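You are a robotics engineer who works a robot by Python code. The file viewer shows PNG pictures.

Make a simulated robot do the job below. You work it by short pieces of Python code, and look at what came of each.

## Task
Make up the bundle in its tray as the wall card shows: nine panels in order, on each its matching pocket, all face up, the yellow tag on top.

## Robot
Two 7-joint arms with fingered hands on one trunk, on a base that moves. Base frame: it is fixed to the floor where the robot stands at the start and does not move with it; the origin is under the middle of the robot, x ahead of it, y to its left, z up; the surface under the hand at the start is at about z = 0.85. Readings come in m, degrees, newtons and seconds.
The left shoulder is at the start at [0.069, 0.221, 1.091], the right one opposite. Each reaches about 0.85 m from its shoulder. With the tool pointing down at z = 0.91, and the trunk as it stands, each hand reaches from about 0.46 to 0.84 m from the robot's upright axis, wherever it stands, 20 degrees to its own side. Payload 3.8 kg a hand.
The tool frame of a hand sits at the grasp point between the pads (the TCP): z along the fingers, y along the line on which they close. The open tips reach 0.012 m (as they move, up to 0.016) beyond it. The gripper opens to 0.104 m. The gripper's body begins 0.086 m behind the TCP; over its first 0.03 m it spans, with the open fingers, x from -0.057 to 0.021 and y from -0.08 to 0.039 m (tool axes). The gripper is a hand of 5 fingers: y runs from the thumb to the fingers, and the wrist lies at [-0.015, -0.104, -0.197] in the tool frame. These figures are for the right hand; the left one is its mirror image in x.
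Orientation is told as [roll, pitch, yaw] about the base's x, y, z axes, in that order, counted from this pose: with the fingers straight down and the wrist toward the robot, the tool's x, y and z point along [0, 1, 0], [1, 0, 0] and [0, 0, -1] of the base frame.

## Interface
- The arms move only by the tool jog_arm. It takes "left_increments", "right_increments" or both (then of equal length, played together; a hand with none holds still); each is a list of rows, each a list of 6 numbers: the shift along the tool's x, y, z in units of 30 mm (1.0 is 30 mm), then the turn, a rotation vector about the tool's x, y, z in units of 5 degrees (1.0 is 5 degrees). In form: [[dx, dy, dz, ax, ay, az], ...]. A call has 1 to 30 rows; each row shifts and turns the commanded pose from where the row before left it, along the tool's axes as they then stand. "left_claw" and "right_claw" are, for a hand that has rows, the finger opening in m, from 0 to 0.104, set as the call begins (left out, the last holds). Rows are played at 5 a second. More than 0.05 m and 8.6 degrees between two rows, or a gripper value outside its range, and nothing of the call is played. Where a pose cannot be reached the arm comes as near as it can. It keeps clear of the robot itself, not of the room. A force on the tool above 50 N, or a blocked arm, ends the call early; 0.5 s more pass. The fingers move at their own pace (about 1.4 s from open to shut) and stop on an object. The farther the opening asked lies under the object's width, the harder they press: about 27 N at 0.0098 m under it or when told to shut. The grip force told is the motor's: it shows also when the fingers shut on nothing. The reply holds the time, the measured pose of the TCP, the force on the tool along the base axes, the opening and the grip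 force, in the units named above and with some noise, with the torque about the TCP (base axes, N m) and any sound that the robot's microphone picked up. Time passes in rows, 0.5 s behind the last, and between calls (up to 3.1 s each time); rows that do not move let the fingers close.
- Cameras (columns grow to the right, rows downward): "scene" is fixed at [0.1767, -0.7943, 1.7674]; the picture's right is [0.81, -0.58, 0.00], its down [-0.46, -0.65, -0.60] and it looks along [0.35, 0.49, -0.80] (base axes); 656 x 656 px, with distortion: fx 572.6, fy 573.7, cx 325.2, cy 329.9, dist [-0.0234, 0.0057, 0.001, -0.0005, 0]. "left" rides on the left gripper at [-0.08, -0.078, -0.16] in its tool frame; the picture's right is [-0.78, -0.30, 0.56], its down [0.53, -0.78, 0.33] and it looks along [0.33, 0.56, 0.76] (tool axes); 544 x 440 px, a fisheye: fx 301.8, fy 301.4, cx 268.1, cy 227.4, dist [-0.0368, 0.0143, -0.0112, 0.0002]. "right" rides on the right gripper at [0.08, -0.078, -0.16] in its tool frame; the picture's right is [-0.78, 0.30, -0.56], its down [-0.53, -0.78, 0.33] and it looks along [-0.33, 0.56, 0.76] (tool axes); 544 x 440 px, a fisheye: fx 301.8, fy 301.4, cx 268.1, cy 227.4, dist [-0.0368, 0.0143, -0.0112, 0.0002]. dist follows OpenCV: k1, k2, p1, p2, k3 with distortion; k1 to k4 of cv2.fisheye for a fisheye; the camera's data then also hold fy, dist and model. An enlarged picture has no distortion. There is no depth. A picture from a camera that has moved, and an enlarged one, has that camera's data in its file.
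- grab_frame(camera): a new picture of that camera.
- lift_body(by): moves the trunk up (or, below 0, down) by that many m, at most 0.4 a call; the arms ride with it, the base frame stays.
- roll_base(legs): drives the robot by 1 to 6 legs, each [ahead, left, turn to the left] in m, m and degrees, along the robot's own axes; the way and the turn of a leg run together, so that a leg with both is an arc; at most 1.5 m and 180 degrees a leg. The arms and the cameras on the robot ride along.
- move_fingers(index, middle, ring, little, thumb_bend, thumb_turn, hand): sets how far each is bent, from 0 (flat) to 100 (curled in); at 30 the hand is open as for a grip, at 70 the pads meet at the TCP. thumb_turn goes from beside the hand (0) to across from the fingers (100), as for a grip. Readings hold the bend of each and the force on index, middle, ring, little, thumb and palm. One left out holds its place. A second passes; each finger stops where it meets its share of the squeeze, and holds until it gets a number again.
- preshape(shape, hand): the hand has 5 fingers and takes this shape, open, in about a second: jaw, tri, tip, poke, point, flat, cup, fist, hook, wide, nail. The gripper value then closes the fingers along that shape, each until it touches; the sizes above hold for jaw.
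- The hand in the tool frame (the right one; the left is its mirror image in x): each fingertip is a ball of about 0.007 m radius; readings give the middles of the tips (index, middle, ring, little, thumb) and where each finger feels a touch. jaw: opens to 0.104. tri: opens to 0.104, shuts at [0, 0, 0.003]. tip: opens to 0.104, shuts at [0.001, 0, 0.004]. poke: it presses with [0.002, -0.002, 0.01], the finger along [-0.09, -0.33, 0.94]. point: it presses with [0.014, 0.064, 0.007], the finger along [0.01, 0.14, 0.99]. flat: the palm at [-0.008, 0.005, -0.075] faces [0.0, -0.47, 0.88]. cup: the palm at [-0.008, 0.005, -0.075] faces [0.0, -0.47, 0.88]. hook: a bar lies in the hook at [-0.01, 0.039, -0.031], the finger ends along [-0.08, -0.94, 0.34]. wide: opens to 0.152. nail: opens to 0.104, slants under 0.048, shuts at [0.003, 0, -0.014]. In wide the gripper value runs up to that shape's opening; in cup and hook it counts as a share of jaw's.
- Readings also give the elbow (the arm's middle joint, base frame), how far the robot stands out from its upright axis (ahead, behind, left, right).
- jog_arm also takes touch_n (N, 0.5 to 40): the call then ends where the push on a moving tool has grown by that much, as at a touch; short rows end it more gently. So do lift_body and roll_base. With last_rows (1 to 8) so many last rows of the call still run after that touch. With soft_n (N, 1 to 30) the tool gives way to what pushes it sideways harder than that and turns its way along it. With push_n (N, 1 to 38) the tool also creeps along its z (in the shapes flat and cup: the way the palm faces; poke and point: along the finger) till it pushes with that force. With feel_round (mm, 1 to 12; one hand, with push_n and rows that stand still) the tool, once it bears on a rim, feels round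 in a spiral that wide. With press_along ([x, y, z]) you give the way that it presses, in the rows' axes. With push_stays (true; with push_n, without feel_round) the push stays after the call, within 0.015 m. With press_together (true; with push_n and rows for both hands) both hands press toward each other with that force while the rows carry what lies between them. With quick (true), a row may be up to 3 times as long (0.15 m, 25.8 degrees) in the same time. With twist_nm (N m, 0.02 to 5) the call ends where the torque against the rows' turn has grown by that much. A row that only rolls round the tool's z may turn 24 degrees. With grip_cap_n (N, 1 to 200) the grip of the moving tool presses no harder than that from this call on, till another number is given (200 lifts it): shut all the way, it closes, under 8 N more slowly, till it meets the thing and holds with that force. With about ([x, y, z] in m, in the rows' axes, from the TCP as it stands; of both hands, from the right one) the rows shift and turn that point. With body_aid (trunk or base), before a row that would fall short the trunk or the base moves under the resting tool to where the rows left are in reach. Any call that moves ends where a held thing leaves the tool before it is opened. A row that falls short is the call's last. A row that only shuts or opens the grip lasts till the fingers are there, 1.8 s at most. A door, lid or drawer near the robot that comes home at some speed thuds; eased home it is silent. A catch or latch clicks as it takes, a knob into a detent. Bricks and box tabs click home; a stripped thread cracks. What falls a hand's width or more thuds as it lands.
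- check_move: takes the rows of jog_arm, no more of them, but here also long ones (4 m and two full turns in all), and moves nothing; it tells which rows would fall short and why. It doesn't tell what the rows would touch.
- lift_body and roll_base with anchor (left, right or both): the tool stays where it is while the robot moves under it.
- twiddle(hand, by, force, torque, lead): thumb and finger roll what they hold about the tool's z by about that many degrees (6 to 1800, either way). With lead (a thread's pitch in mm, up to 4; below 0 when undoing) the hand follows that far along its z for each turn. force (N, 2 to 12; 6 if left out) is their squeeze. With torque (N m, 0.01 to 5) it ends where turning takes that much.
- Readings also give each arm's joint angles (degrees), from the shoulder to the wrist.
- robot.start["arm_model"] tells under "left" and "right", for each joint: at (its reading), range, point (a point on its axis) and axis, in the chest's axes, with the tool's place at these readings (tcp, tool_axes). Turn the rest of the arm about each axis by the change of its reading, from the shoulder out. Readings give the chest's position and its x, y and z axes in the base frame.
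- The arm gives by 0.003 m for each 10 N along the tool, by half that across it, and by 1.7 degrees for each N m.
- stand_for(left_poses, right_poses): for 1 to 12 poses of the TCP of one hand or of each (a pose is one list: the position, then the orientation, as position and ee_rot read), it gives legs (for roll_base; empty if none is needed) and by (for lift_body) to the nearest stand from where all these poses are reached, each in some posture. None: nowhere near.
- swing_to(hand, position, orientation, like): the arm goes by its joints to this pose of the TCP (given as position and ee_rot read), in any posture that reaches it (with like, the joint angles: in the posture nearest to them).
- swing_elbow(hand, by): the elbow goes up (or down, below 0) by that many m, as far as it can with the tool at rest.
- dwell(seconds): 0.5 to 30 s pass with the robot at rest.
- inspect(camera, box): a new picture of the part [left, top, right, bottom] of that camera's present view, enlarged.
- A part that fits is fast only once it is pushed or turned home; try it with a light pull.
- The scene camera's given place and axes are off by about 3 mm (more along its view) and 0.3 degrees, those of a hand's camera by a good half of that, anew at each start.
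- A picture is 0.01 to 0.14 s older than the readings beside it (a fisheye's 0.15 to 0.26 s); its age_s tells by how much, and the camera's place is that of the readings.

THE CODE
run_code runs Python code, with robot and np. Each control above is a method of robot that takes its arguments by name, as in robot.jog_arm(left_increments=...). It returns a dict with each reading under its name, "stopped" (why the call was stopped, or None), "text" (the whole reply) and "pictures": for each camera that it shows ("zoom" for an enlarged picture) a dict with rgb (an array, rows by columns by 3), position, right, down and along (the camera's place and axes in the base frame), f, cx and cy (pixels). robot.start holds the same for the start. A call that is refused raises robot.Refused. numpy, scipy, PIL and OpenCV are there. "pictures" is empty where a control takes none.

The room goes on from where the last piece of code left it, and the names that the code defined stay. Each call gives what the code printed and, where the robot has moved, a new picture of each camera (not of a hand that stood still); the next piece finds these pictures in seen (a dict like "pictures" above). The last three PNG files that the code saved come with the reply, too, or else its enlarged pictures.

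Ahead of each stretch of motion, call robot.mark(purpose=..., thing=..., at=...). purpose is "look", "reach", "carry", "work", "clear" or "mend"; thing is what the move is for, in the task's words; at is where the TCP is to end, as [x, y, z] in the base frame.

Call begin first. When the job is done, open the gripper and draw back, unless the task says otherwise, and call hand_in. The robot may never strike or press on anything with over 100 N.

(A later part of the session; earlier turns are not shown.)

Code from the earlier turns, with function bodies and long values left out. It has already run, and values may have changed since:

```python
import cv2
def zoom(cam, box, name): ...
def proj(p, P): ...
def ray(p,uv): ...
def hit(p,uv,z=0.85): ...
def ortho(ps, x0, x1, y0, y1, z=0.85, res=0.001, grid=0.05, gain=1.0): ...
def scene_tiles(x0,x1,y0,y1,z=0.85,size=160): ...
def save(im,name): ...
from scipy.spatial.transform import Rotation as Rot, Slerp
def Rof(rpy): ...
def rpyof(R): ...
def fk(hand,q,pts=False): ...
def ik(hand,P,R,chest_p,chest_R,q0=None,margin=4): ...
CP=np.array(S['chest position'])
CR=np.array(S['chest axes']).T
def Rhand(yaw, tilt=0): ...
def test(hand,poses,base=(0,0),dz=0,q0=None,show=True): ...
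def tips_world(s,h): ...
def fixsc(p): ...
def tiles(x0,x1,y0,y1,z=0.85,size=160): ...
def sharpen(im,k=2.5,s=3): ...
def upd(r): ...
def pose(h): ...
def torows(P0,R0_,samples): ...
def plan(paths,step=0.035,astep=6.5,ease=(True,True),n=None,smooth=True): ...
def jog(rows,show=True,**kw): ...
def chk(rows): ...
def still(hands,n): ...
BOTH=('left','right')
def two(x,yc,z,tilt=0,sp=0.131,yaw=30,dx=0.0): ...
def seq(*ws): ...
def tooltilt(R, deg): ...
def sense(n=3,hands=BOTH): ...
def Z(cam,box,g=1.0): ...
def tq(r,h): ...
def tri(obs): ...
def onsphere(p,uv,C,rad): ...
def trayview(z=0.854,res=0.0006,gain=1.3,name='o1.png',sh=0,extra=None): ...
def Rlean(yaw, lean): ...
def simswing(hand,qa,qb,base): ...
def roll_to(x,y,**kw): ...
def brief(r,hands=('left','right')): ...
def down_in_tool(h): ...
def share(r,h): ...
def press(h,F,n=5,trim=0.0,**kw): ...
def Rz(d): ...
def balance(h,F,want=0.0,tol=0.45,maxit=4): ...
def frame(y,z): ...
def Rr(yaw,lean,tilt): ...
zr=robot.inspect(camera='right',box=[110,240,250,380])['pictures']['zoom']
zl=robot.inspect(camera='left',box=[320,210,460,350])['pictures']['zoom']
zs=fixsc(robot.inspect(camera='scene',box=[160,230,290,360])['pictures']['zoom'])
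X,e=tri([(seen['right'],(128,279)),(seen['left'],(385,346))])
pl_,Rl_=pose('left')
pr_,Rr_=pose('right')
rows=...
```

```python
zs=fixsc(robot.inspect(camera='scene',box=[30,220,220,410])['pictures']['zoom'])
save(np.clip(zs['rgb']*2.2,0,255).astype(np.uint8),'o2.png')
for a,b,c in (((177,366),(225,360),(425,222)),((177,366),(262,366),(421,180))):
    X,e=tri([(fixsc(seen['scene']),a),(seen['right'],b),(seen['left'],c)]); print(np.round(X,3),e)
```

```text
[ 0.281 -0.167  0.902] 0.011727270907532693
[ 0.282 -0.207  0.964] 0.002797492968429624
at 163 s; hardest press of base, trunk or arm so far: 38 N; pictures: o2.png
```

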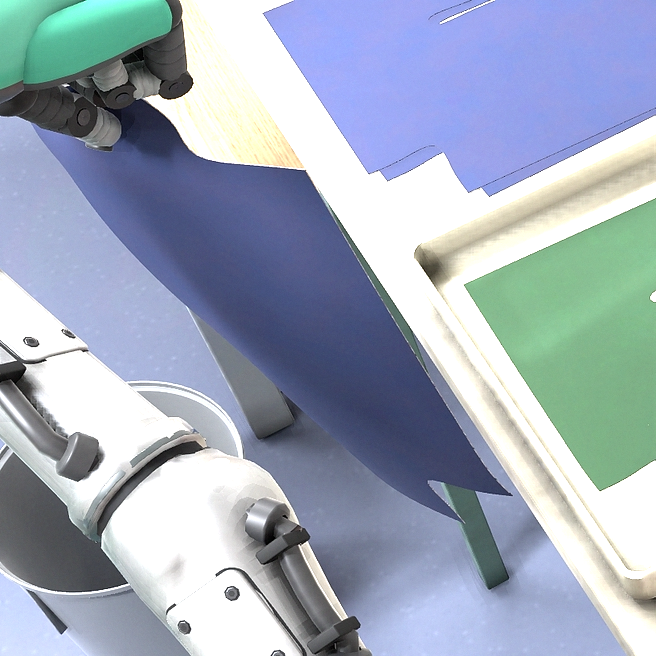

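```python
robot.mark(purpose='carry',thing='blue panel 2',at=[0.636,-0.003,0.88])
rows=plan({'left':[([pl_[0]+0.003,pl_[1],1.07],Rhand(-30,8)),([pl_[0]+0.06,-0.003,1.03],Rhand(-30,5))],
           'right':[([pl_[0]+0.005,pl_[1]-0.105,1.091],Rr(25,15,8)),([pl_[0]+0.064,-0.108,1.05],Rr(25,15,5))]},step=0.03)
print(chk(rows)[:300])
r=jog(rows)
r=roll_to(0.038,-0.218)
zr=robot.inspect(camera='right',box=[0,120,320,440])['pictures']['zoom']
zl=robot.inspect(camera='left',box=[224,120,544,440])['pictures']['zoom']
save(np.hstack([np.clip(zr['rgb']*2.0,0,255).astype(np.uint8),np.clip(zl['rgb']*1.7,0,255).astype(np.uint8)]),'o1.png')
```

```text
left hand would fall short: row 5, 6 (row 5: joint 4 at its end (1 is at the shoulder); short by 0.013 m and 0.0 degrees; another posture of the arm reaches the last pose; with body_aid the robot looks for a place from which the rows are in reach)
left fingertips at the last pose, as now bent (base 
t 164.9 stopped: None base [-0.1389, -0.2193, 0.2]
  left [0.2056, -0.0091, 1.088] [4.2, -7.4, -30.4] F [0.1, -0.5, 0.4] mF None w 0.0 g 10.3
  right [0.2061, -0.1143, 1.0988] [11.8, -7.7, 25.1] F [0.0, 0.3, 0.0] mF None w 0.0 g 10.1
   {'left hand out of reach, approached as far as the arm can': 'row 5 (row 5: joint 4 at its end (1 is at the shoulder); short by 0.012 m and 0.0 degrees)'}
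t 167.1 stopped: None base [0.0279, -0.2197, 0.3]
  left [0.3766, -0.0098, 1.0883] [4.2, -7.5, -30.4] F [-0.3, -0.4, 0.4] mF None w 0.0 g 9.9
  right [0.3767, -0.1139, 1.0974] [11.7, -7.6, 25.1] F [0.3, 0.4, -0.4] mF None w 0.0 g 9.8
at 167 s; hardest press of base, trunk or arm so far: 38 N; pictures: scene, right, left, o1.png
```

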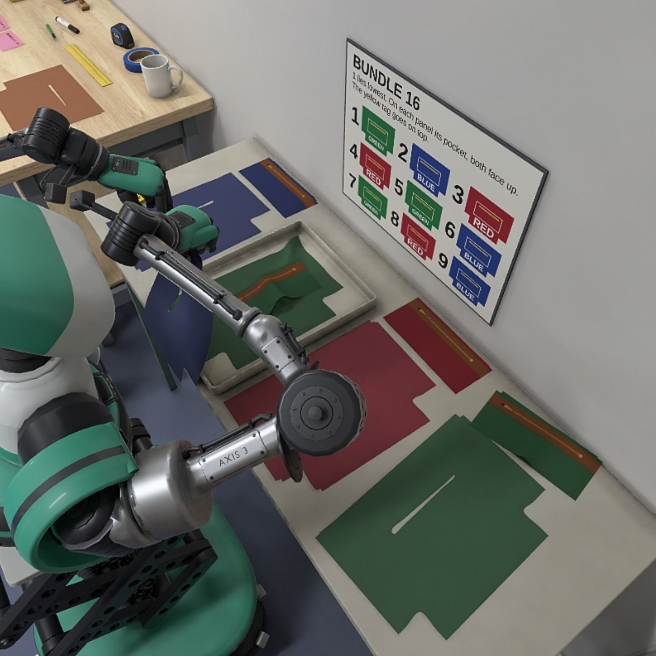

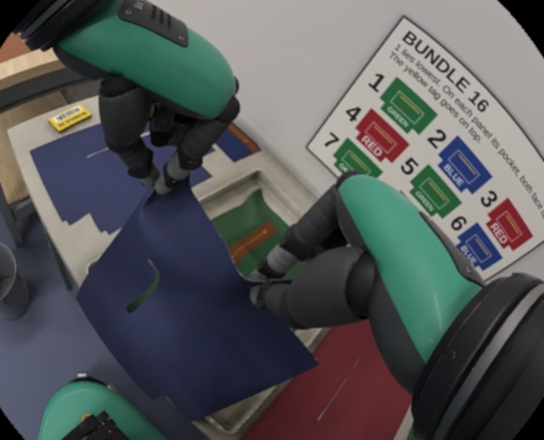

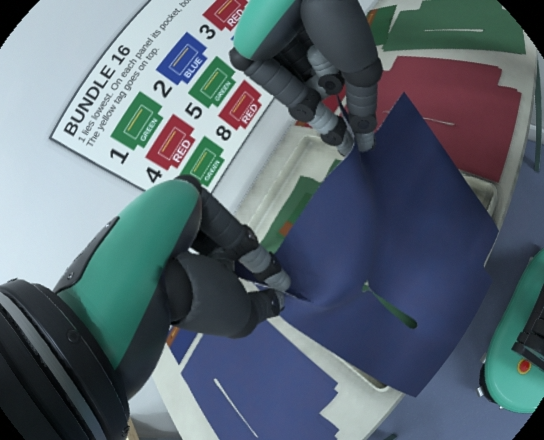

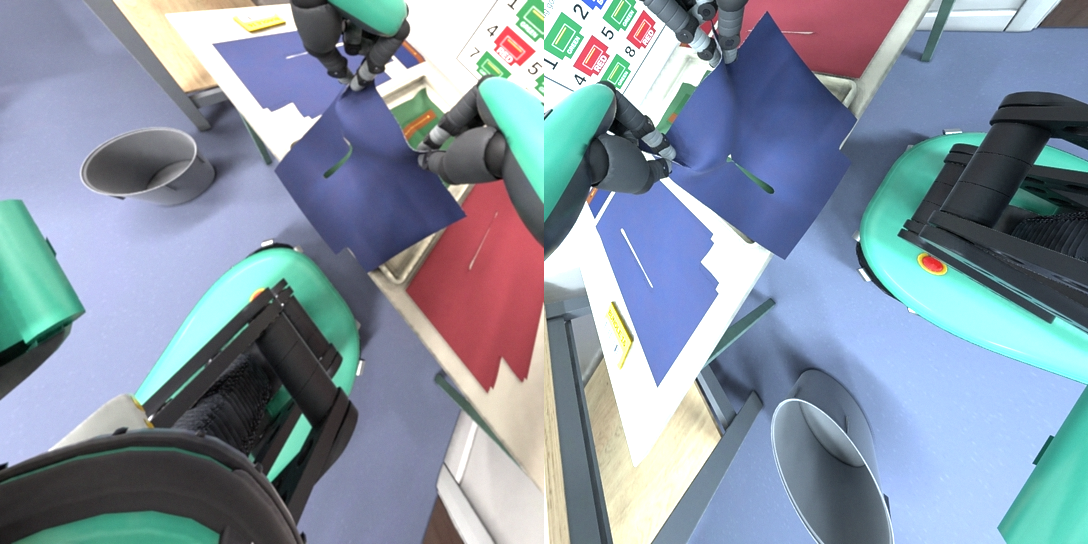

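```python
def go(paths,must=True,jogkw={},**kw):
    rows=plan(paths,**kw); t=chk(rows)
    if not t.startswith('every row') :
        print('CHECK:',t[:400])
        if must: raise RuntimeError('out of reach')
    return jog(rows,**jogkw)
r=go({'left':[([0.47,-0.002,1.075],Rhand(-30,4)),([0.56,0.002,1.0],Rhand(-30,0)),([0.618,0.002,0.925],Rhand(-30,0)),([0.634,0.002,0.892],Rhand(-30,0))],
      'right':[([0.482,-0.106,1.088],Rr(25,15,2)),([0.576,-0.102,1.01],Rr(22,15,-5)),([0.636,-0.102,0.935],Rr(20,15,-10)),([0.650,-0.102,0.904],Rr(20,15,-12))]},step=0.028)
T=tiles(0.30,0.74,-0.26,0.10,size=130)
save(np.hstack([ortho(p,0.30,0.74,-0.26,0.10,z=0.86,res=0.0008,grid=0.05,gain=g) for p,g in ((T,1.4),(seen['right'],1.7),(robot.grab_frame(camera='left')['pictures']['left'],1.4))]),'o1.png')
```

```text
t 170.9 stopped: None base [0.0278, -0.2198, 0.3]
  left [0.6342, 0.0039, 0.8906] [0.1, -0.1, -30.0] F [0.1, -0.7, 1.1] mF None w 0.0 g 10.1
  right [0.651, -0.102, 0.9025] [19.1, 11.2, 20.4] F [0.1, 1.0, 0.2] mF None w 0.0 g 10.2
at 171 s; hardest press of base, trunk or arm so far: 38 N; pictures: scene, right, left, o1.png
```

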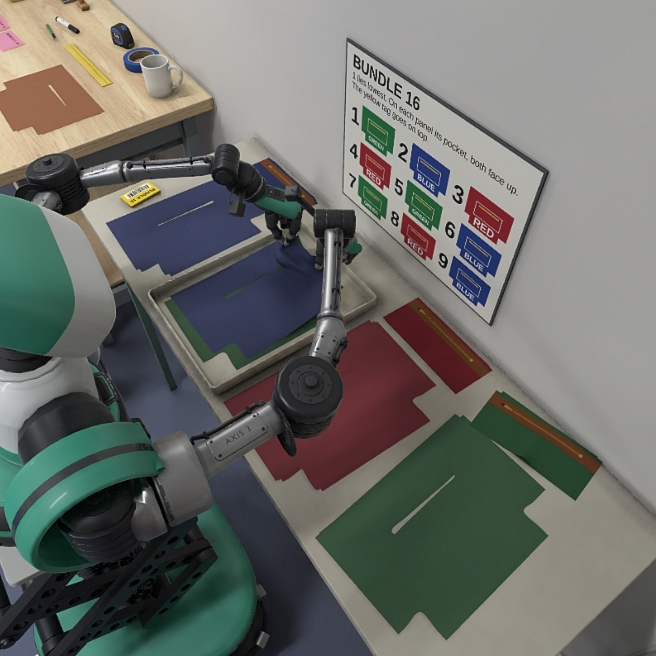

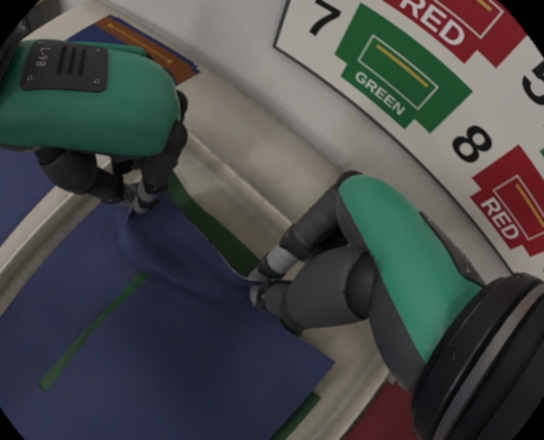

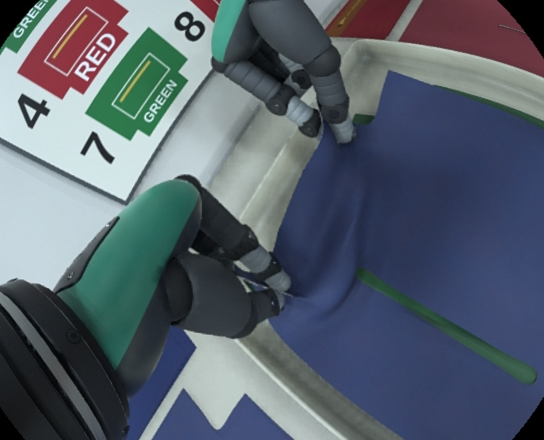

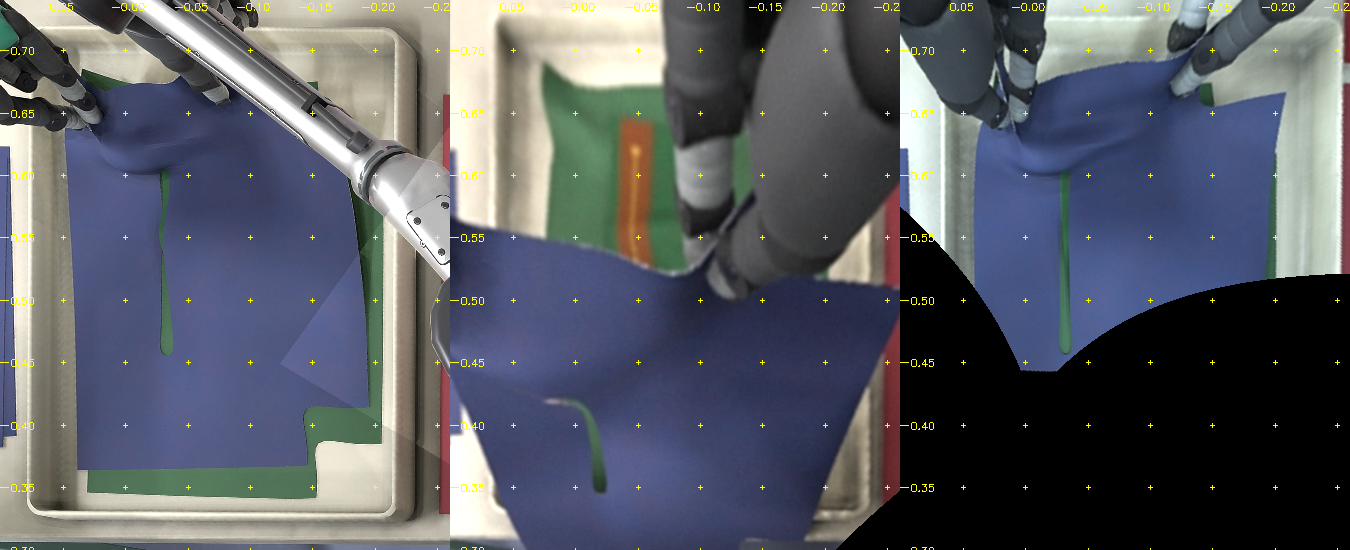

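```python
r=go({'left':[([0.620,-0.003,0.882],Rhand(-30,0))],'right':[([0.637,-0.108,0.893],Rr(20,15,-12))]},n=3)
T=trayview(z=0.86,gain=1.4,name='o2.png')
robot.mark(purpose='clear',thing='blue panel 2',at=[0.66,0.08,0.96])
rows=plan({'left':[([0.624,0.0,0.90],Rhand(-30,0)),([0.66,0.08,0.96],Rhand(-40,0))],
           'right':[([0.66,-0.108,0.915],Rr(20,15,-8)),([0.63,-0.33,0.99],Rhand(25))]},step=0.035)
for h in BOTH: rows[h]=[[0.]*6]*4+rows[h]
r=jog(rows,left_claw=0.045,right_claw=0.05)
T=trayview(z=0.86,gain=1.4)
```

```text
t 171.8 stopped: None base [0.0278, -0.2198, 0.3]
  left [0.6218, -0.0034, 0.8828] [0.1, -0.1, -30.0] F [-0.3, -0.7, 0.9] mF None w 0.0 g 10.6
  right [0.6382, -0.1086, 0.8932] [19.1, 11.1, 20.3] F [-0.7, 0.8, -0.4] mF None w 0.0 g 10.3
t 176.1 stopped: None base [0.0278, -0.2198, 0.3]
  left [0.6615, 0.0788, 0.9589] [-0.2, 0.2, -40.3] F [1.0, 0.8, -1.4] mF None w 0.0466 g 0.0
  right [0.6319, -0.3295, 0.9902] [0.1, 0.1, 25.2] F [0.0, 0.3, -0.1] mF None w 0.0505 g 0.1
at 176 s; hardest press of base, trunk or arm so far: 38 N; pictures: scene, right, left, o2.png, o1.png
```

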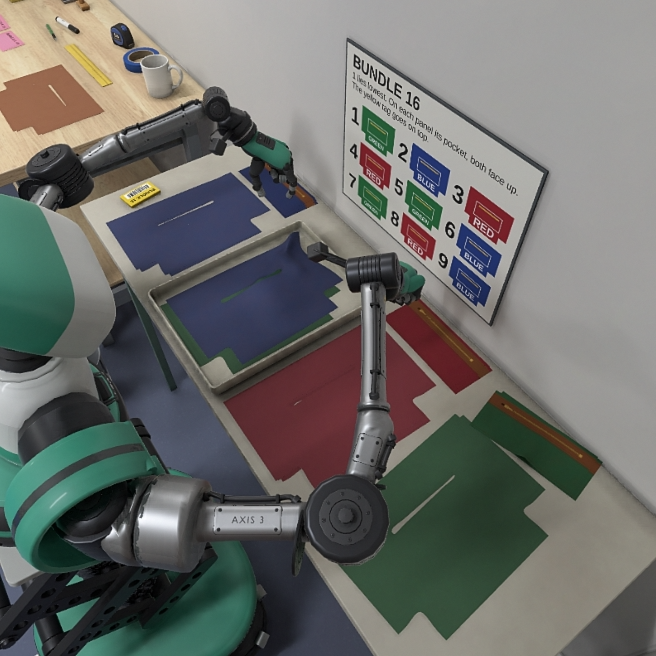

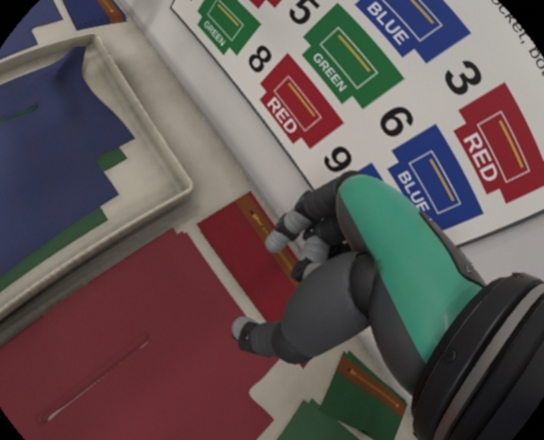

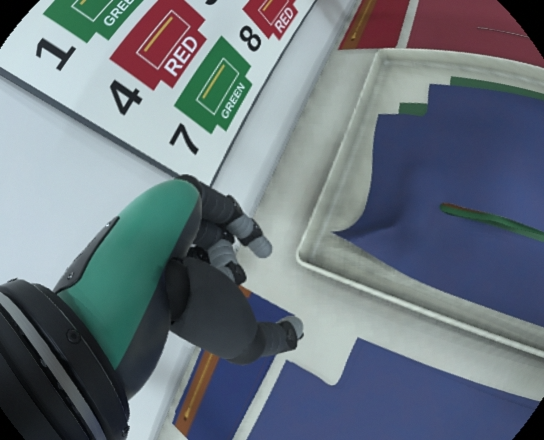

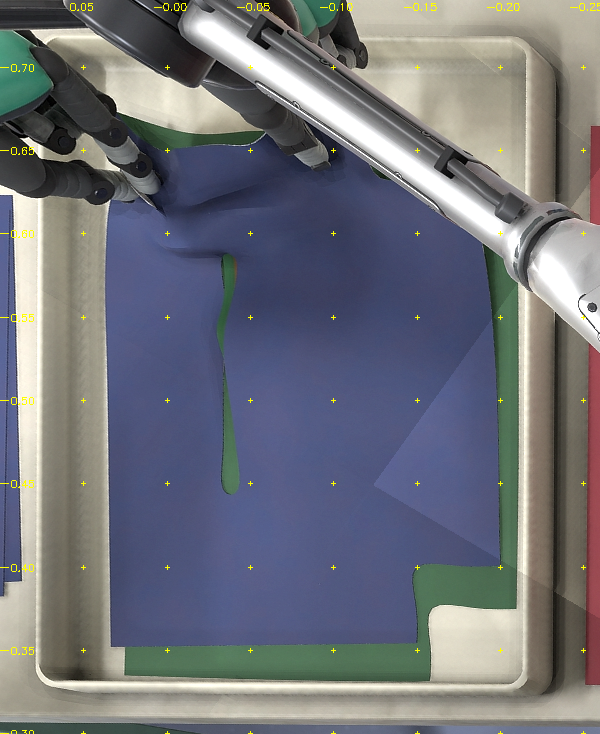

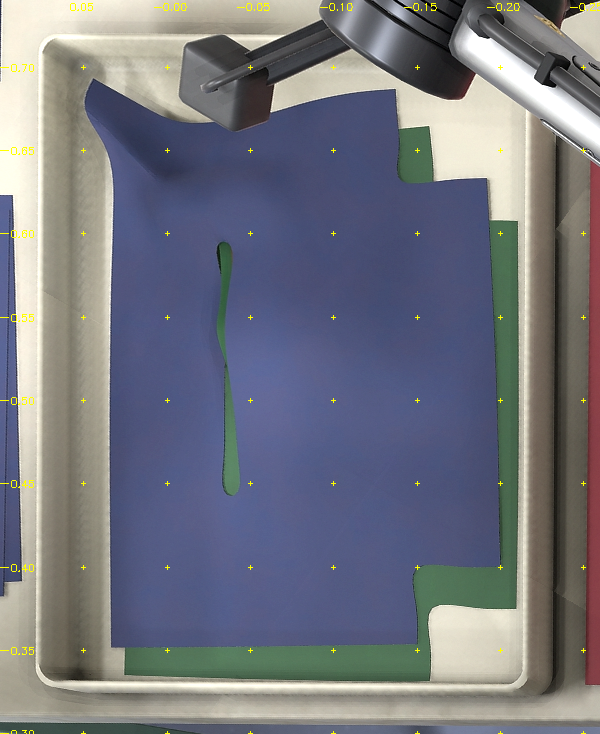

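```python
def ikerr(h,P,R,base):
    best=1e9
    for q0 in ([75,35,-45,80,40,-80,60],[90,20,-60,60,60,-70,-20]):
        q,e=ik(h,P,R,CP+[base[0],base[1],0],CR,q0,margin=3)
        if e<best: best=e; bq=q
        if e<0.5: break
    return best,bq
cases={'bluepocket':('left',[0.742,0.165,0.862],Rlean(-90,25)),
'greenpocket':('right',[0.745,-0.68,0.862],Rlean(-80,25)),
'redpocket':('right',[0.742,-0.43,0.862],Rlean(-90,25)),
'greenpanel':('right',[0.635,-0.63,0.862],Rhand(0)),
'bluepanel':('left',[0.64,0.225,0.862],Rhand(0)),
'landR':('right',[0.40,-0.08,1.17],Rhand(-10,0)),
'landL':('left',[0.40,-0.08,1.17],Rhand(10,0)),
'endR':('right',[0.65,-0.08,0.88],Rhand(-10,0)),
'endL':('left',[0.65,-0.08,0.88],Rhand(10,0)),
'pocklandR':('right',[0.44,-0.075,1.03],Rlean(0,0)),
'pocklandL':('left',[0.44,-0.075,1.03],Rlean(0,0)),
'tag':('left',[0.455,0.385,0.862],Rhand(-80))}
for base in ((0.04,-0.09),(0.06,-0.09),(0.04,0.0)):
    print(base)
    for k,(h,P,R) in cases.items():
        e,q=ikerr(h,P,R,base); print('  ',k,round(e,1),np.round(q))
```

```text
(0.04, -0.09)
   bluepocket 0.0 [ 78.  35. -46.  53.  92. -74. -94.]
   greenpocket 0.0 [ 73.  43. -31.  44.  20. -64.  80.]
   redpocket 0.0 [ 70.  30. -44.  71.  10. -97. 115.]
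   greenpanel 0.0 [ 49.  63. -17.  71.  67. -67. -10.]
   bluepanel 0.0 [ 61.  62. -45. 101.  55. -69.  32.]
   landR 0.0 [ 140.   21.  -73.  110.   98. -112.   98.]
   landL 0.0 [ 140.   25.  -73.  112.   98. -112.   96.]
   endR 0.0 [ 83.  14. -68.  86.  34. -93.  70.]
   endL 0.0 [ 81.  17. -67.  88.  33. -93.  68.]
   pocklandR 0.0 [ 107.   23.  -68.  124.   68. -112.   91.]
   pocklandL 0.0 [ 105.   29.  -66.  128.   69. -112.   89.]
   tag 0.0 [ 67.  92. -61.  85. 129. -83. -91.]
(0.06, -0.09)
   bluepocket 0.0 [ 76.  42. -51.  62.  97. -71. -90.]
   greenpocket 0.0 [ 66.  46. -25.  54.  19. -68.  80.]
   redpocket 0.0 [  67.   34.  -45.   78.   12. -100.  116.]
   greenpanel 0.0 [ 40.  63.  -7.  77.  66. -69.  -9.]
   bluepanel 0.0 [ 59.  66. -44. 106.  55. -68.  34.]
   landR 0.0 [ 142.   22.  -73.  112.  101. -112.  100.]
   landL 0.0 [ 142.   25.  -72.  114.  101. -112.   99.]
   endR 0.0 [ 83.  16. -70.  91.  35. -95.  73.]
   endL 0.0 [ 80.  19. -66.  94.  33. -96.  70.]
   pocklandR 0.0 [ 109.   23.  -69.  127.   72. -112.   95.]
   pocklandL 0.0 [ 107.   29.  -67.  131.   72. -112.   93.]
   tag 0.0 [ 75.  96. -70.  89. 130. -82. -92.]
(0.04, 0.0)
   bluepocket 0.0 [ 77.  30. -50.  60.  87. -69. -83.]
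   greenpocket 17.4 [ 88.  35.   5.  11. -12. -45.  60.]
   redpocket 0.0 [ 66.  35. -35.  67.   8. -90. 105.]
   greenpanel 0.0 [ 66.  57. -18.  43.  66. -69. -32.]
   bluepanel 0.0 [ 65.  51. -49. 104.  46. -77.  42.]
   landR 0.0 [ 140.   39.  -72.  120.  100. -112.   90.]
   landL 0.0 [ 140.    8.  -74.   98.   95. -112.  100.]
   endR 0.0 [ 75.  27. -59.  96.  33. -93.  62.]
   endL 0.0 [ 89.   3. -76.  74.  38. -90.  75.]
   pocklandR 0.0 [  99.   41.  -59.  135.   70. -112.   82.]
   pocklandL 0.0 [ 109.   11.  -71.  114.   66. -112.   94.]
   tag 0.0 [ 69.  93. -63. 102. 127. -73. -78.]
at 176 s; hardest press of base, trunk or arm so far: 38 N; pictures: none, as the robot has not moved
```

```python
robot.mark(purpose='reach',thing='blue pocket 2',at=[0.746,0.164,0.863])
r=roll_to(0.05,-0.09)
Rp=tooltilt(Rlean(-89.5,25),-0.4)
r=go({'left':[([0.735,0.166,0.905],Rp),([0.746,0.164,0.8665],Rp)]},step=0.035,astep=7.5,jogkw=dict(left_claw=0.04,grip_cap_n=6))
balance('left',2.5)
save(Z('left',[160,140,420,400],1.5),'o1.png')
```

```text
t 177.8 stopped: None base [0.0539, -0.0906, 0.2]
  left [0.6842, 0.2096, 0.9591] [-0.2, 0.2, -40.3] F [-0.2, -0.3, 0.0] mF None w 0.0466 g 0.0
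  right [0.6543, -0.1988, 0.9895] [0.1, 0.2, 25.1] F [-0.4, 1.1, -0.2] mF None w 0.0505 g 0.0
t 181.0 stopped: None base [0.0538, -0.0911, 0.2]
  left [0.7437, 0.1646, 0.8659] [25.0, -0.2, -89.7] F [1.0, -1.3, -0.2] mF None w 0.0399 g 0.1
t 182.8 stopped: None base [0.0538, -0.0911, 0.2]
  left [0.7439, 0.1632, 0.8632] [25.1, -0.3, -89.7] F [0.2, 0.7, 2.3] mF [0.03, -0.08, 0.6] w 0.0401 g 0.0
     left Fz 2.3 tau -0.020 index-thumb -0.7 N  tilt -0.30  tips [0.0001, 0.0277, 0.0034] [-0.0002, -0.0278, 0.0034]
at 183 s; hardest press of base, trunk or arm so far: 38 N; pictures: scene, right, left, o1.png
```

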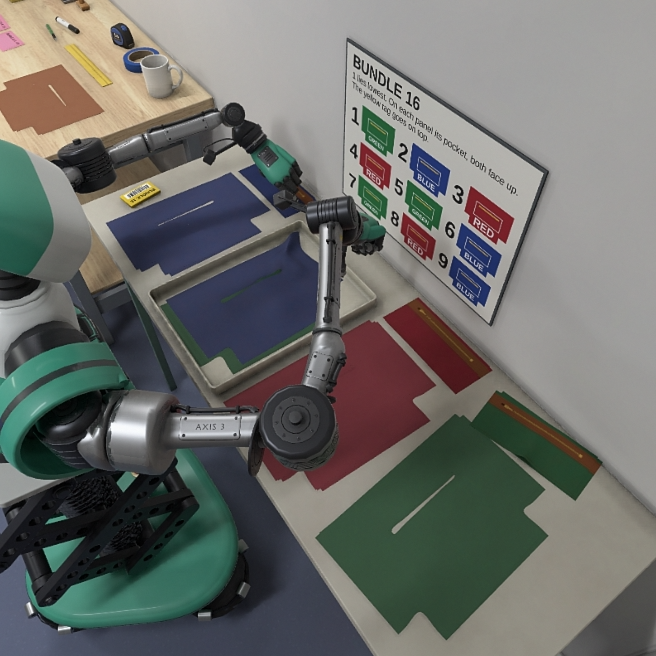

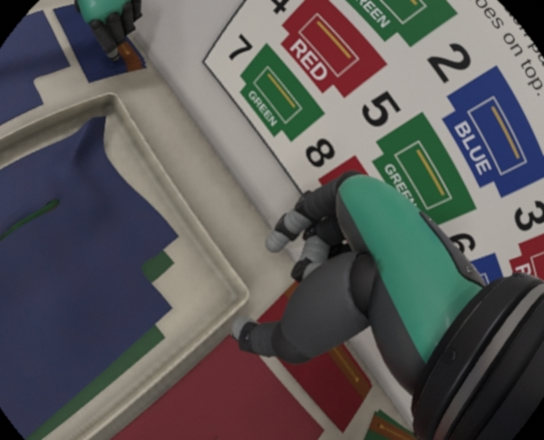

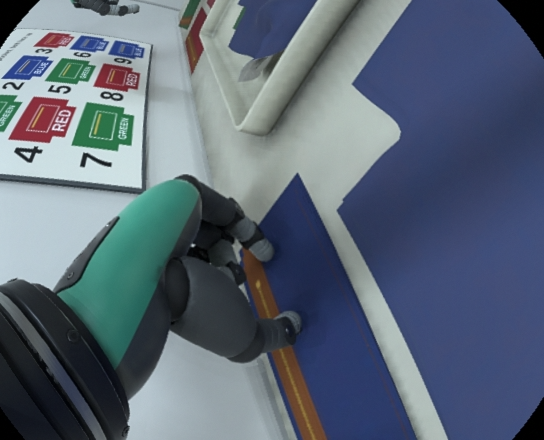

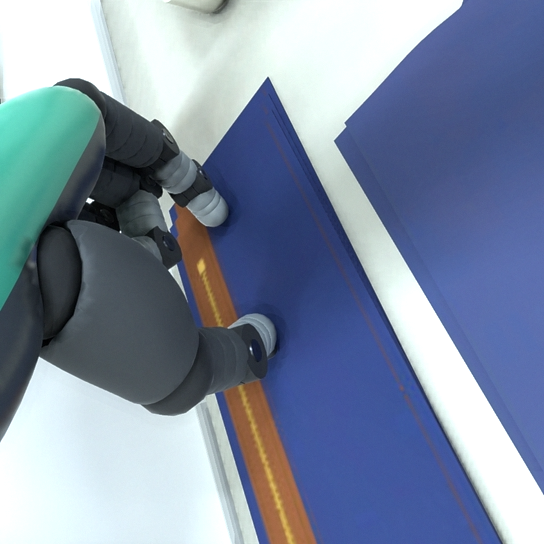

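```python
robot.mark(purpose='work',thing='blue pocket 2',at=[0.744,0.163,0.863])
press('left',2.5,n=9,left_claw=0.0,grip_cap_n=6)
save(np.hstack([Z('left',[160,140,420,400],1.5),cv2.resize(Z('scene',[225,135,335,245],1.7),(544,544))]),'o1.png')
```

```text
t 185.1 stopped: None base [0.0538, -0.0911, 0.2]
  left [0.7438, 0.1643, 0.8625] [25.0, -0.2, -89.7] F [-0.4, -0.2, 1.2] mF [-0.1, -0.19, 2.31] w 0.0104 g 6.0
     left Fz 1.2 tau -0.000 index-thumb 0.2 N  tilt -0.20  tips [-0.0025, 0.0059, 0.0027] [-0.0007, -0.0087, 0.0019]
at 185 s; hardest press of base, trunk or arm so far: 38 N; pictures: scene, left, o1.png
```

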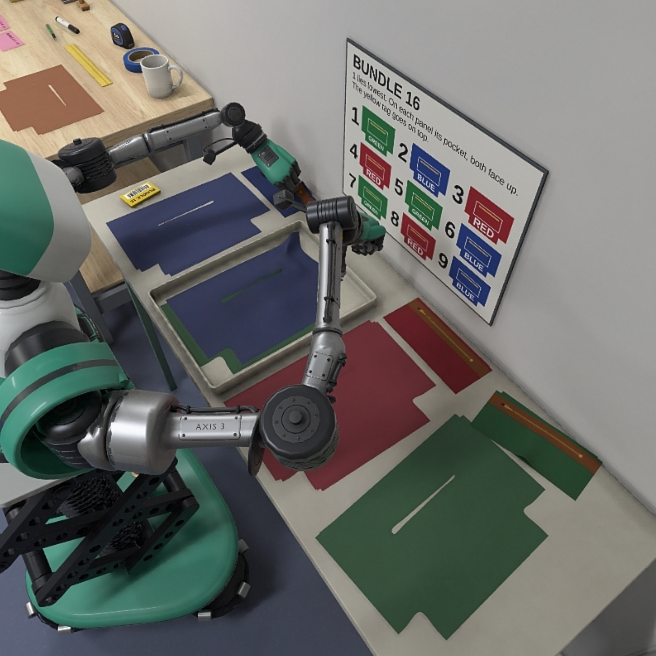

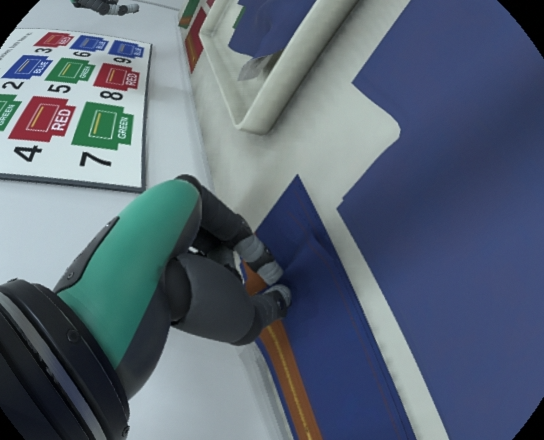

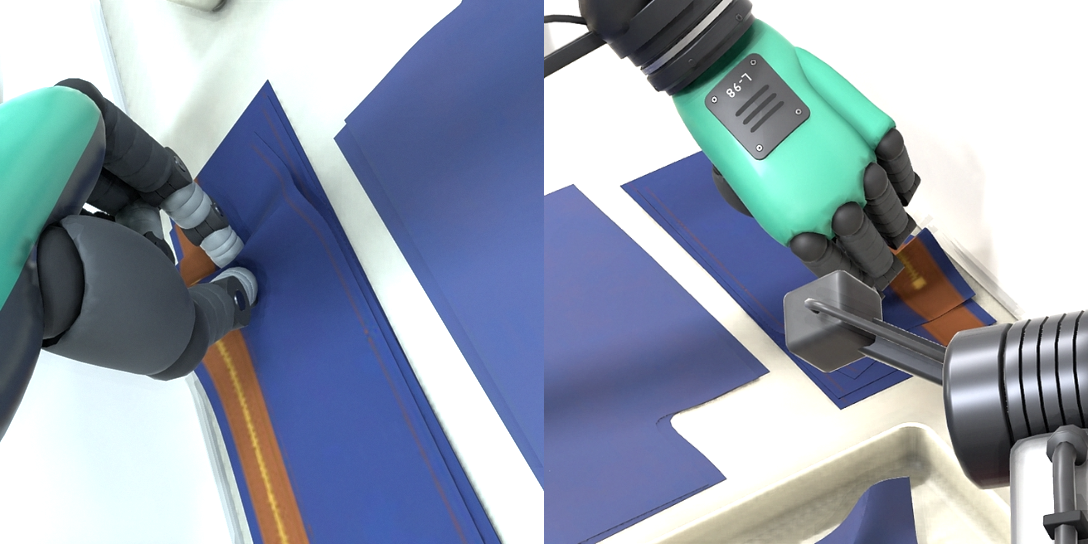

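```python
robot.mark(purpose='carry',thing='blue pocket 2',at=[0.575,-0.07,0.885])
r=go({'left':[([0.738,0.18,0.93],Rlean(-89,25)),([0.715,0.225,1.0],Rlean(-85,25)),([0.67,0.21,1.065],Rlean(-70,25)),([0.55,0.06,1.08],Rz(55)@Rlean(-90,18)),([0.445,-0.068,1.055],Rot.from_euler('y',-10,degrees=True).as_matrix()@Rz(95)@Rlean(-90,10))],
      'right':[([0.65,-0.25,0.99],Rhand(20)),([0.64,-0.32,0.99],Rhand(15)),([0.63,-0.39,0.98],Rhand(10)),([0.62,-0.43,0.97],Rhand(5)),([0.62,-0.44,0.96],Rhand(0))]},step=0.035,astep=7)
share(r,'left')
save(np.hstack([Z('left',[200,140,500,440],1.6),cv2.resize(Z('scene',[140,170,340,370],1.7),(544,544))]),'o1.png')
```

```text
t 190.7 stopped: None base [0.0538, -0.0911, 0.2]
  left [0.4452, -0.0693, 1.0555] [9.1, -9.8, 4.9] F [-0.2, 0.3, -0.3] mF None w 0.01 g 6.0
  right [0.6201, -0.4383, 0.959] [0.0, -0.1, 0.2] F [0.7, 0.6, -0.1] mF None w 0.0505 g 0.1
     left Fz -0.3 tau -0.013 index-thumb -1.8 N  tilt -9.80  tips [-0.0025, 0.0059, 0.0027] [-0.0007, -0.0087, 0.0019]
at 191 s; hardest press of base, trunk or arm so far: 38 N; pictures: scene, right, left, o1.png
```

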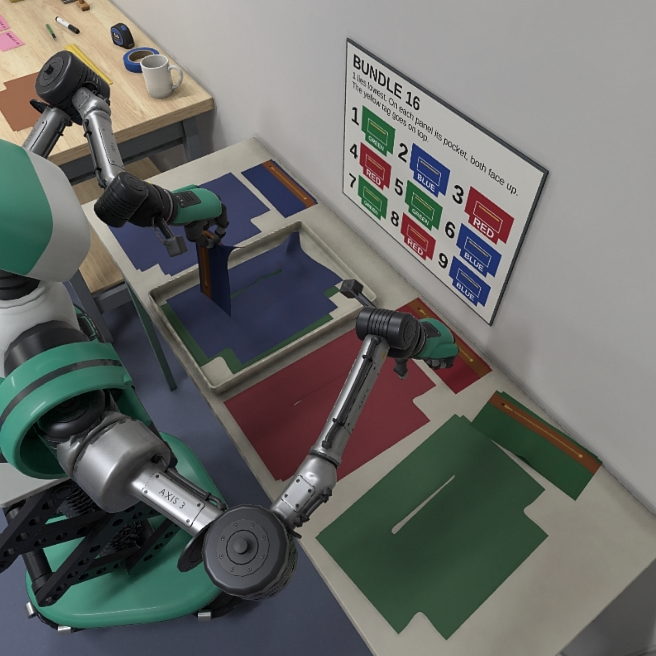

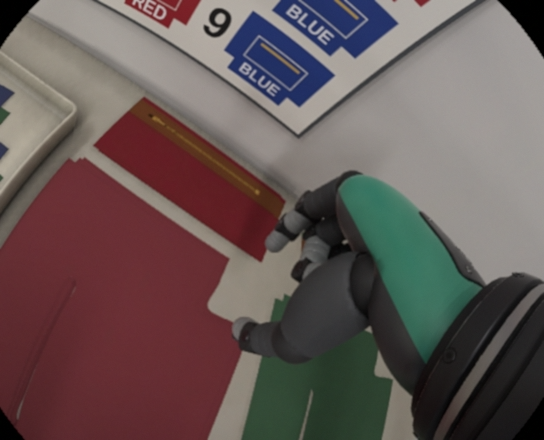

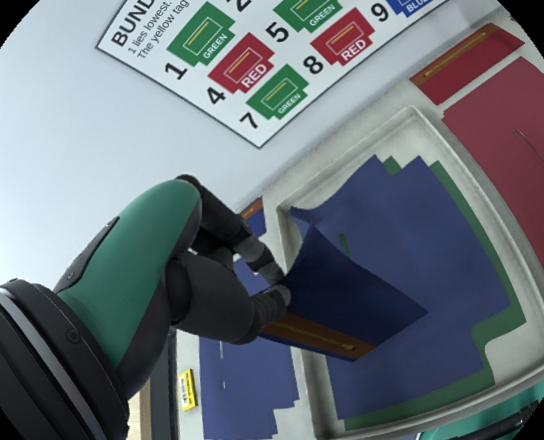

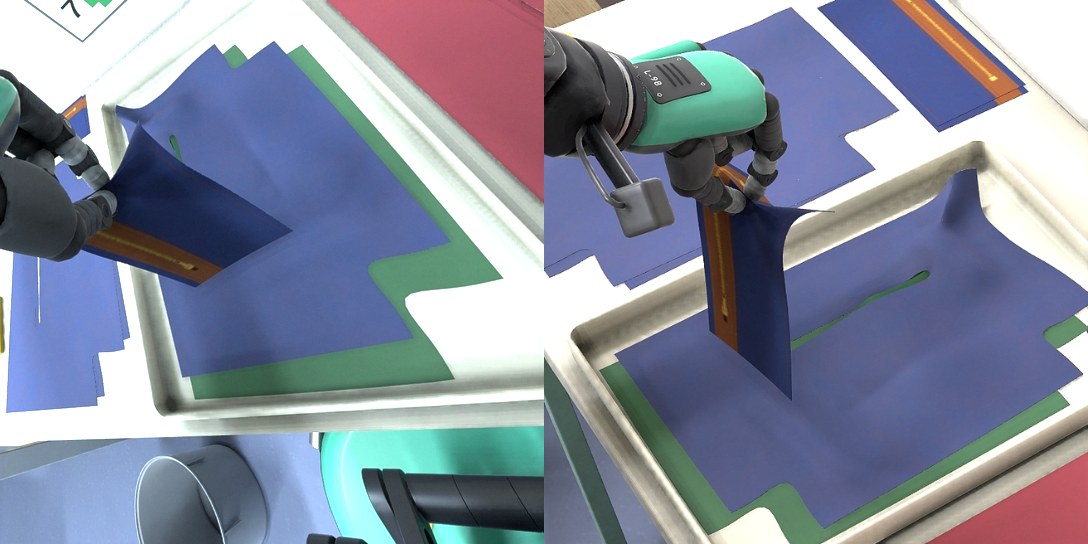

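```python
zl=robot.inspect(camera='left',box=[200,140,500,440])['pictures']['zoom']
zs=fixsc(robot.inspect(camera='scene',box=[140,170,340,370])['pictures']['zoom'])
k=656/544; C=pose('left')[0]
for n,a,b in (('plain',(292,231),((792-544)*k,401*k)),('zip',(194,287),((710-544)*k,330*k))):
    X,e=tri([(zl,a),(zs,b)]); print(n,np.round(X,3),np.round(X-C,3),round(e,4))
save(ortho(zl,0.3,0.74,-0.26,0.1,z=0.86,res=0.001,gain=1.5),'o1.png')
```

```text
plain [ 0.426 -0.122  0.905] [-0.019 -0.052 -0.15 ] 0.0007
zip [ 0.409 -0.031  0.909] [-0.036  0.038 -0.146] 0.0008
at 191 s; hardest press of base, trunk or arm so far: 38 N; pictures: o1.png
```

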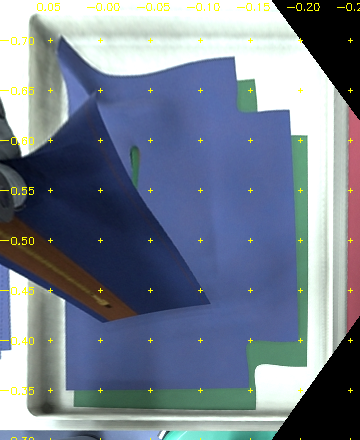

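```python
def Ry(t): return Rot.from_euler('y',-t,degrees=True).as_matrix()
Rq=Rz(86)@Rlean(-90,10)
r=go({'left':[([0.438,-0.060,1.008],Ry(8)@Rq),([0.49,-0.061,0.988],Ry(4)@Rq),([0.545,-0.063,0.935],Rq),([0.570,-0.064,0.888],Rq)]},step=0.024)
T=trayview(z=0.862,gain=1.5,name='o2.png')
robot.mark(purpose='clear',thing='blue pocket 2',at=[0.60,0.17,0.98])
rows=plan({'left':[([0.578,-0.062,0.915],Rq),([0.60,0.17,0.98],Rhand(0))]},step=0.04)
rows['left']=[[0.]*6]*3+rows['left']
r=jog(rows,left_claw=0.04)
T=trayview(z=0.862,gain=1.5)
Tr=tiles(0.55,0.81,-0.52,-0.22,size=110)
save(sharpen(ortho(Tr,0.55,0.81,-0.52,-0.22,z=0.853,res=0.0004,grid=0.02,gain=1.6),1.5),'o3.png')
```

```text
t 193.7 stopped: None base [0.0538, -0.0911, 0.2]
  left [0.5724, -0.0637, 0.8861] [9.9, -0.2, -3.7] F [0.0, 0.5, 0.0] mF None w 0.01 g 6.6
t 197.7 stopped: None base [0.0538, -0.0911, 0.2]
  left [0.6002, 0.17, 0.9792] [-0.1, 0.0, 0.1] F [0.4, 0.1, -0.4] mF None w 0.0392 g 0.1
at 198 s; hardest press of base, trunk or arm so far: 38 N; pictures: scene, left, o2.png, o1.png, o3.png
```

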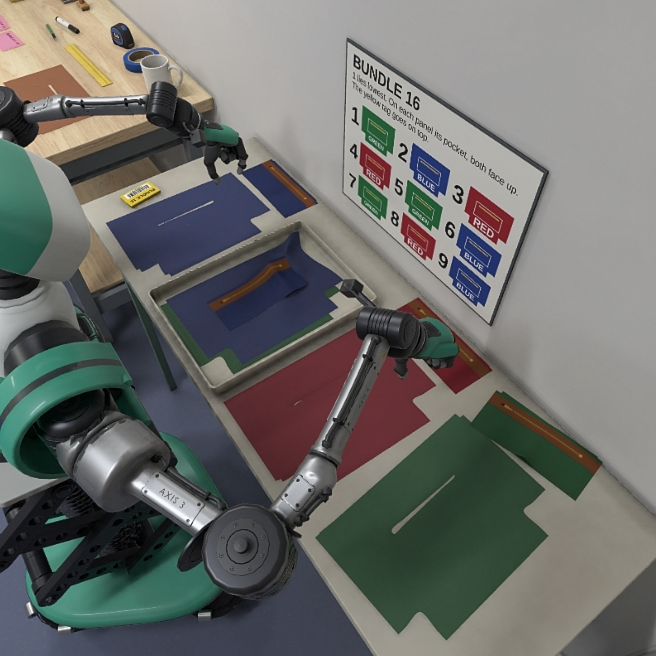

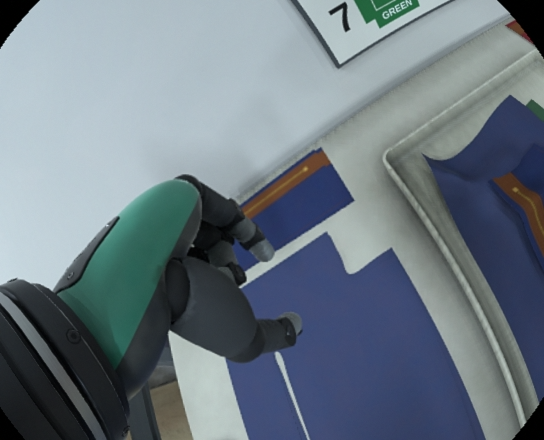

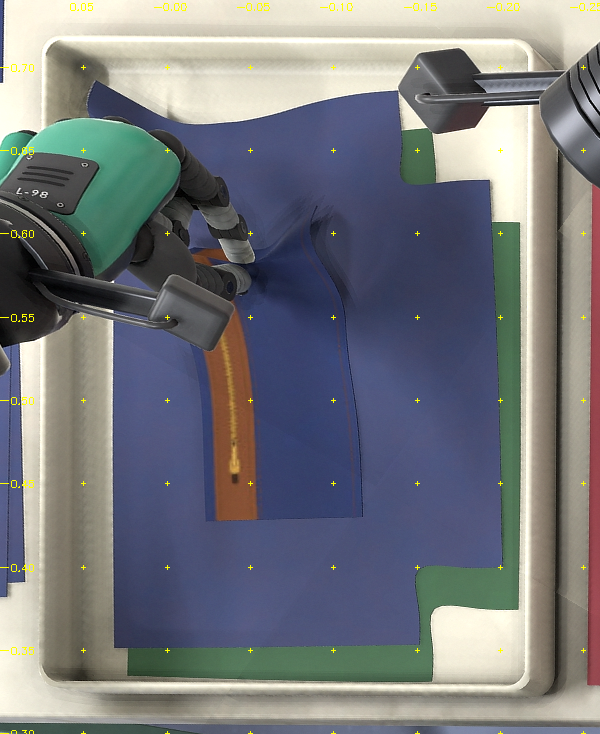

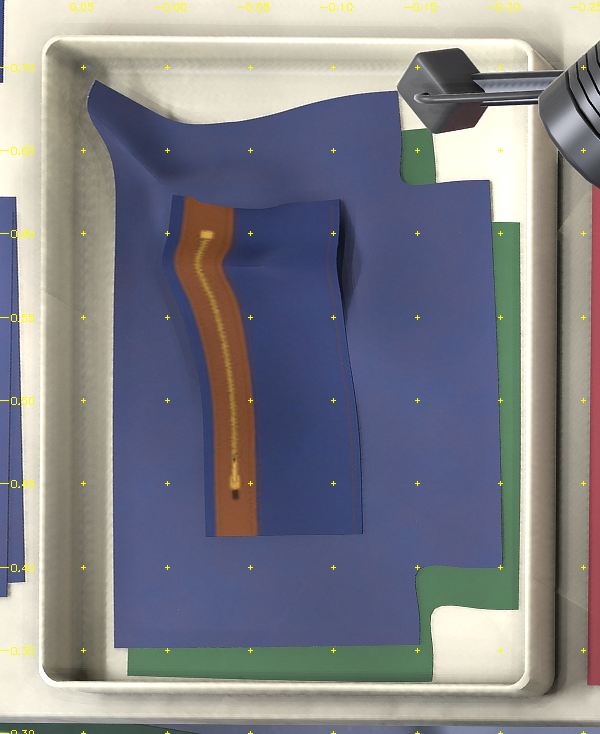

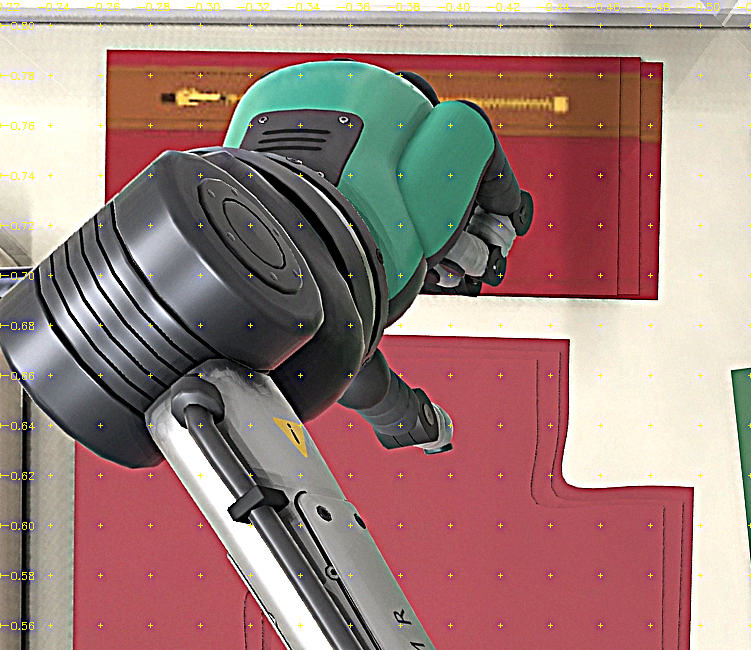

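```python
robot.mark(purpose='reach',thing='red panel 3',at=[0.626,-0.361,0.863])
Rb=tooltilt(Rhand(0),0.15)
r=go({'right':[([0.626,-0.368,0.895],Rb),([0.626,-0.361,0.8665],Rb)]},step=0.03,jogkw=dict(right_claw=0.05,grip_cap_n=7))
balance('right',3.5,want=0.1)
save(Z('right',[160,150,400,390],1.7),'o1.png')
```

```text
t 199.5 stopped: None base [0.0538, -0.0911, 0.2]
  right [0.626, -0.3626, 0.867] [0.1, -0.1, -0.5] F [0.3, -0.6, 0.0] mF None w 0.0505 g 0.0
t 201.1 stopped: None base [0.0538, -0.0911, 0.2]
  right [0.6252, -0.362, 0.8628] [0.0, 0.2, -0.3] F [0.9, -0.4, 5.1] mF [0.33, -0.01, 1.9] w 0.0503 g 0.1
     right Fz 5.1 tau -0.200 index-thumb -6.1 N  tilt 0.20  tips [0.0002, 0.032, 0.005] [-0.0016, -0.0328, 0.0023]
t 202.6 stopped: None base [0.0538, -0.0911, 0.2]
  right [0.6254, -0.3617, 0.8629] [0.1, 0.3, -0.2] F [-0.6, -1.2, 4.9] mF [0.11, -0.15, 3.4] w 0.0481 g 0.0
     right Fz 4.9 tau 0.090 index-thumb 2.9 N  tilt 0.30  tips [0.0001, 0.0313, 0.004] [-0.0016, -0.0328, 0.0023]
t 203.8 stopped: None base [0.0538, -0.0911, 0.2]
  right [0.6252, -0.3618, 0.8628] [0.0, 0.6, -0.1] F [-0.3, 0.2, 3.2] mF [0.02, -0.24, 3.73] w 0.0494 g 0.1
     right Fz 3.2 tau 0.080 index-thumb 2.5 N  tilt 0.60  tips [-0.0006, 0.0322, 0.0044] [-0.0016, -0.0328, 0.0023]
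t 205.2 stopped: None base [0.0538, -0.0911, 0.2]
  right [0.6252, -0.362, 0.8626] [-0.1, 0.4, -0.2] F [1.3, 0.6, 2.1] mF [0.5, -0.02, 3.62] w 0.0509 g 0.0
     right Fz 2.1 tau -0.110 index-thumb -3.4 N  tilt 0.40  tips [0.0002, 0.0328, 0.0032] [-0.0016, -0.0328, 0.0023]
t 206.5 stopped: None base [0.0538, -0.0911, 0.2]
  right [0.6252, -0.362, 0.8626] [-0.1, 0.2, -0.1] F [0.5, -0.6, 2.3] mF [0.43, 0.32, 3.54] w 0.0503 g 0.0
     right Fz 2.3 tau 0.090 index-thumb 2.8 N  tilt 0.20  tips [-0.0008, 0.0316, 0.0045] [0.0007, -0.0341, 0.0016]
at 207 s; hardest press of base, trunk or arm so far: 38 N; pictures: scene, right, o1.png
```

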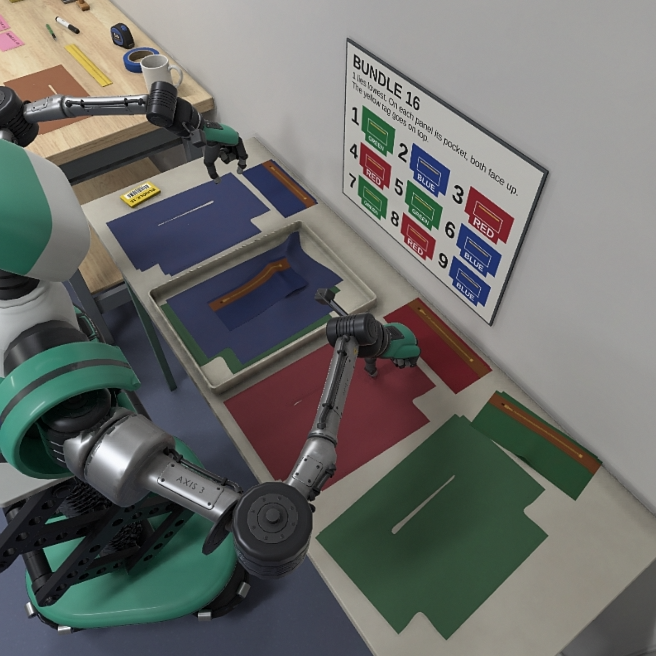

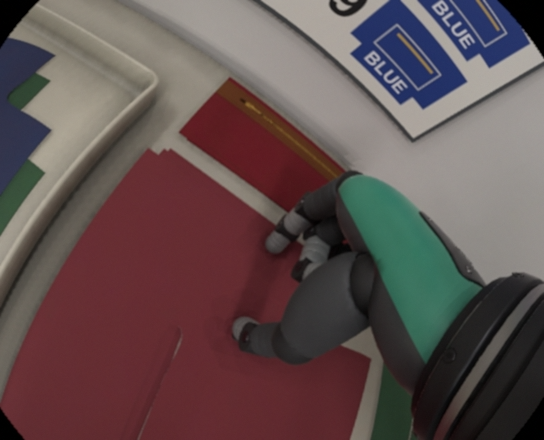

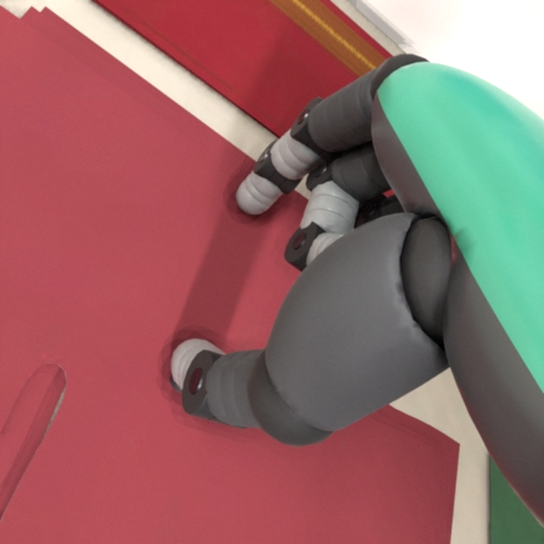

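```python
robot.mark(purpose='work',thing='red panel 3',at=[0.625,-0.362,0.863])
press('right',3.5,n=11,right_claw=0.0,grip_cap_n=7)
save(np.hstack([Z('right',[100,100,400,400],1.7),cv2.resize(Z('scene',[320,290,470,440],1.7),(544,544))]),'o1.png')
```

```text
t 209.3 stopped: None base [0.0538, -0.0911, 0.2]
  right [0.6249, -0.3627, 0.8643] [-0.2, 0.6, -0.1] F [-0.3, -0.1, 3.3] mF [-0.28, -0.15, 3.97] w 0.0 g 6.7
     right Fz 3.3 tau -0.060 index-thumb -6.3 N  tilt 0.60  tips [0.0016, 0.0031, 0.0044] [0.0003, -0.0116, 0.0045]
at 209 s; hardest press of base, trunk or arm so far: 38 N; pictures: scene, right, o1.png
```

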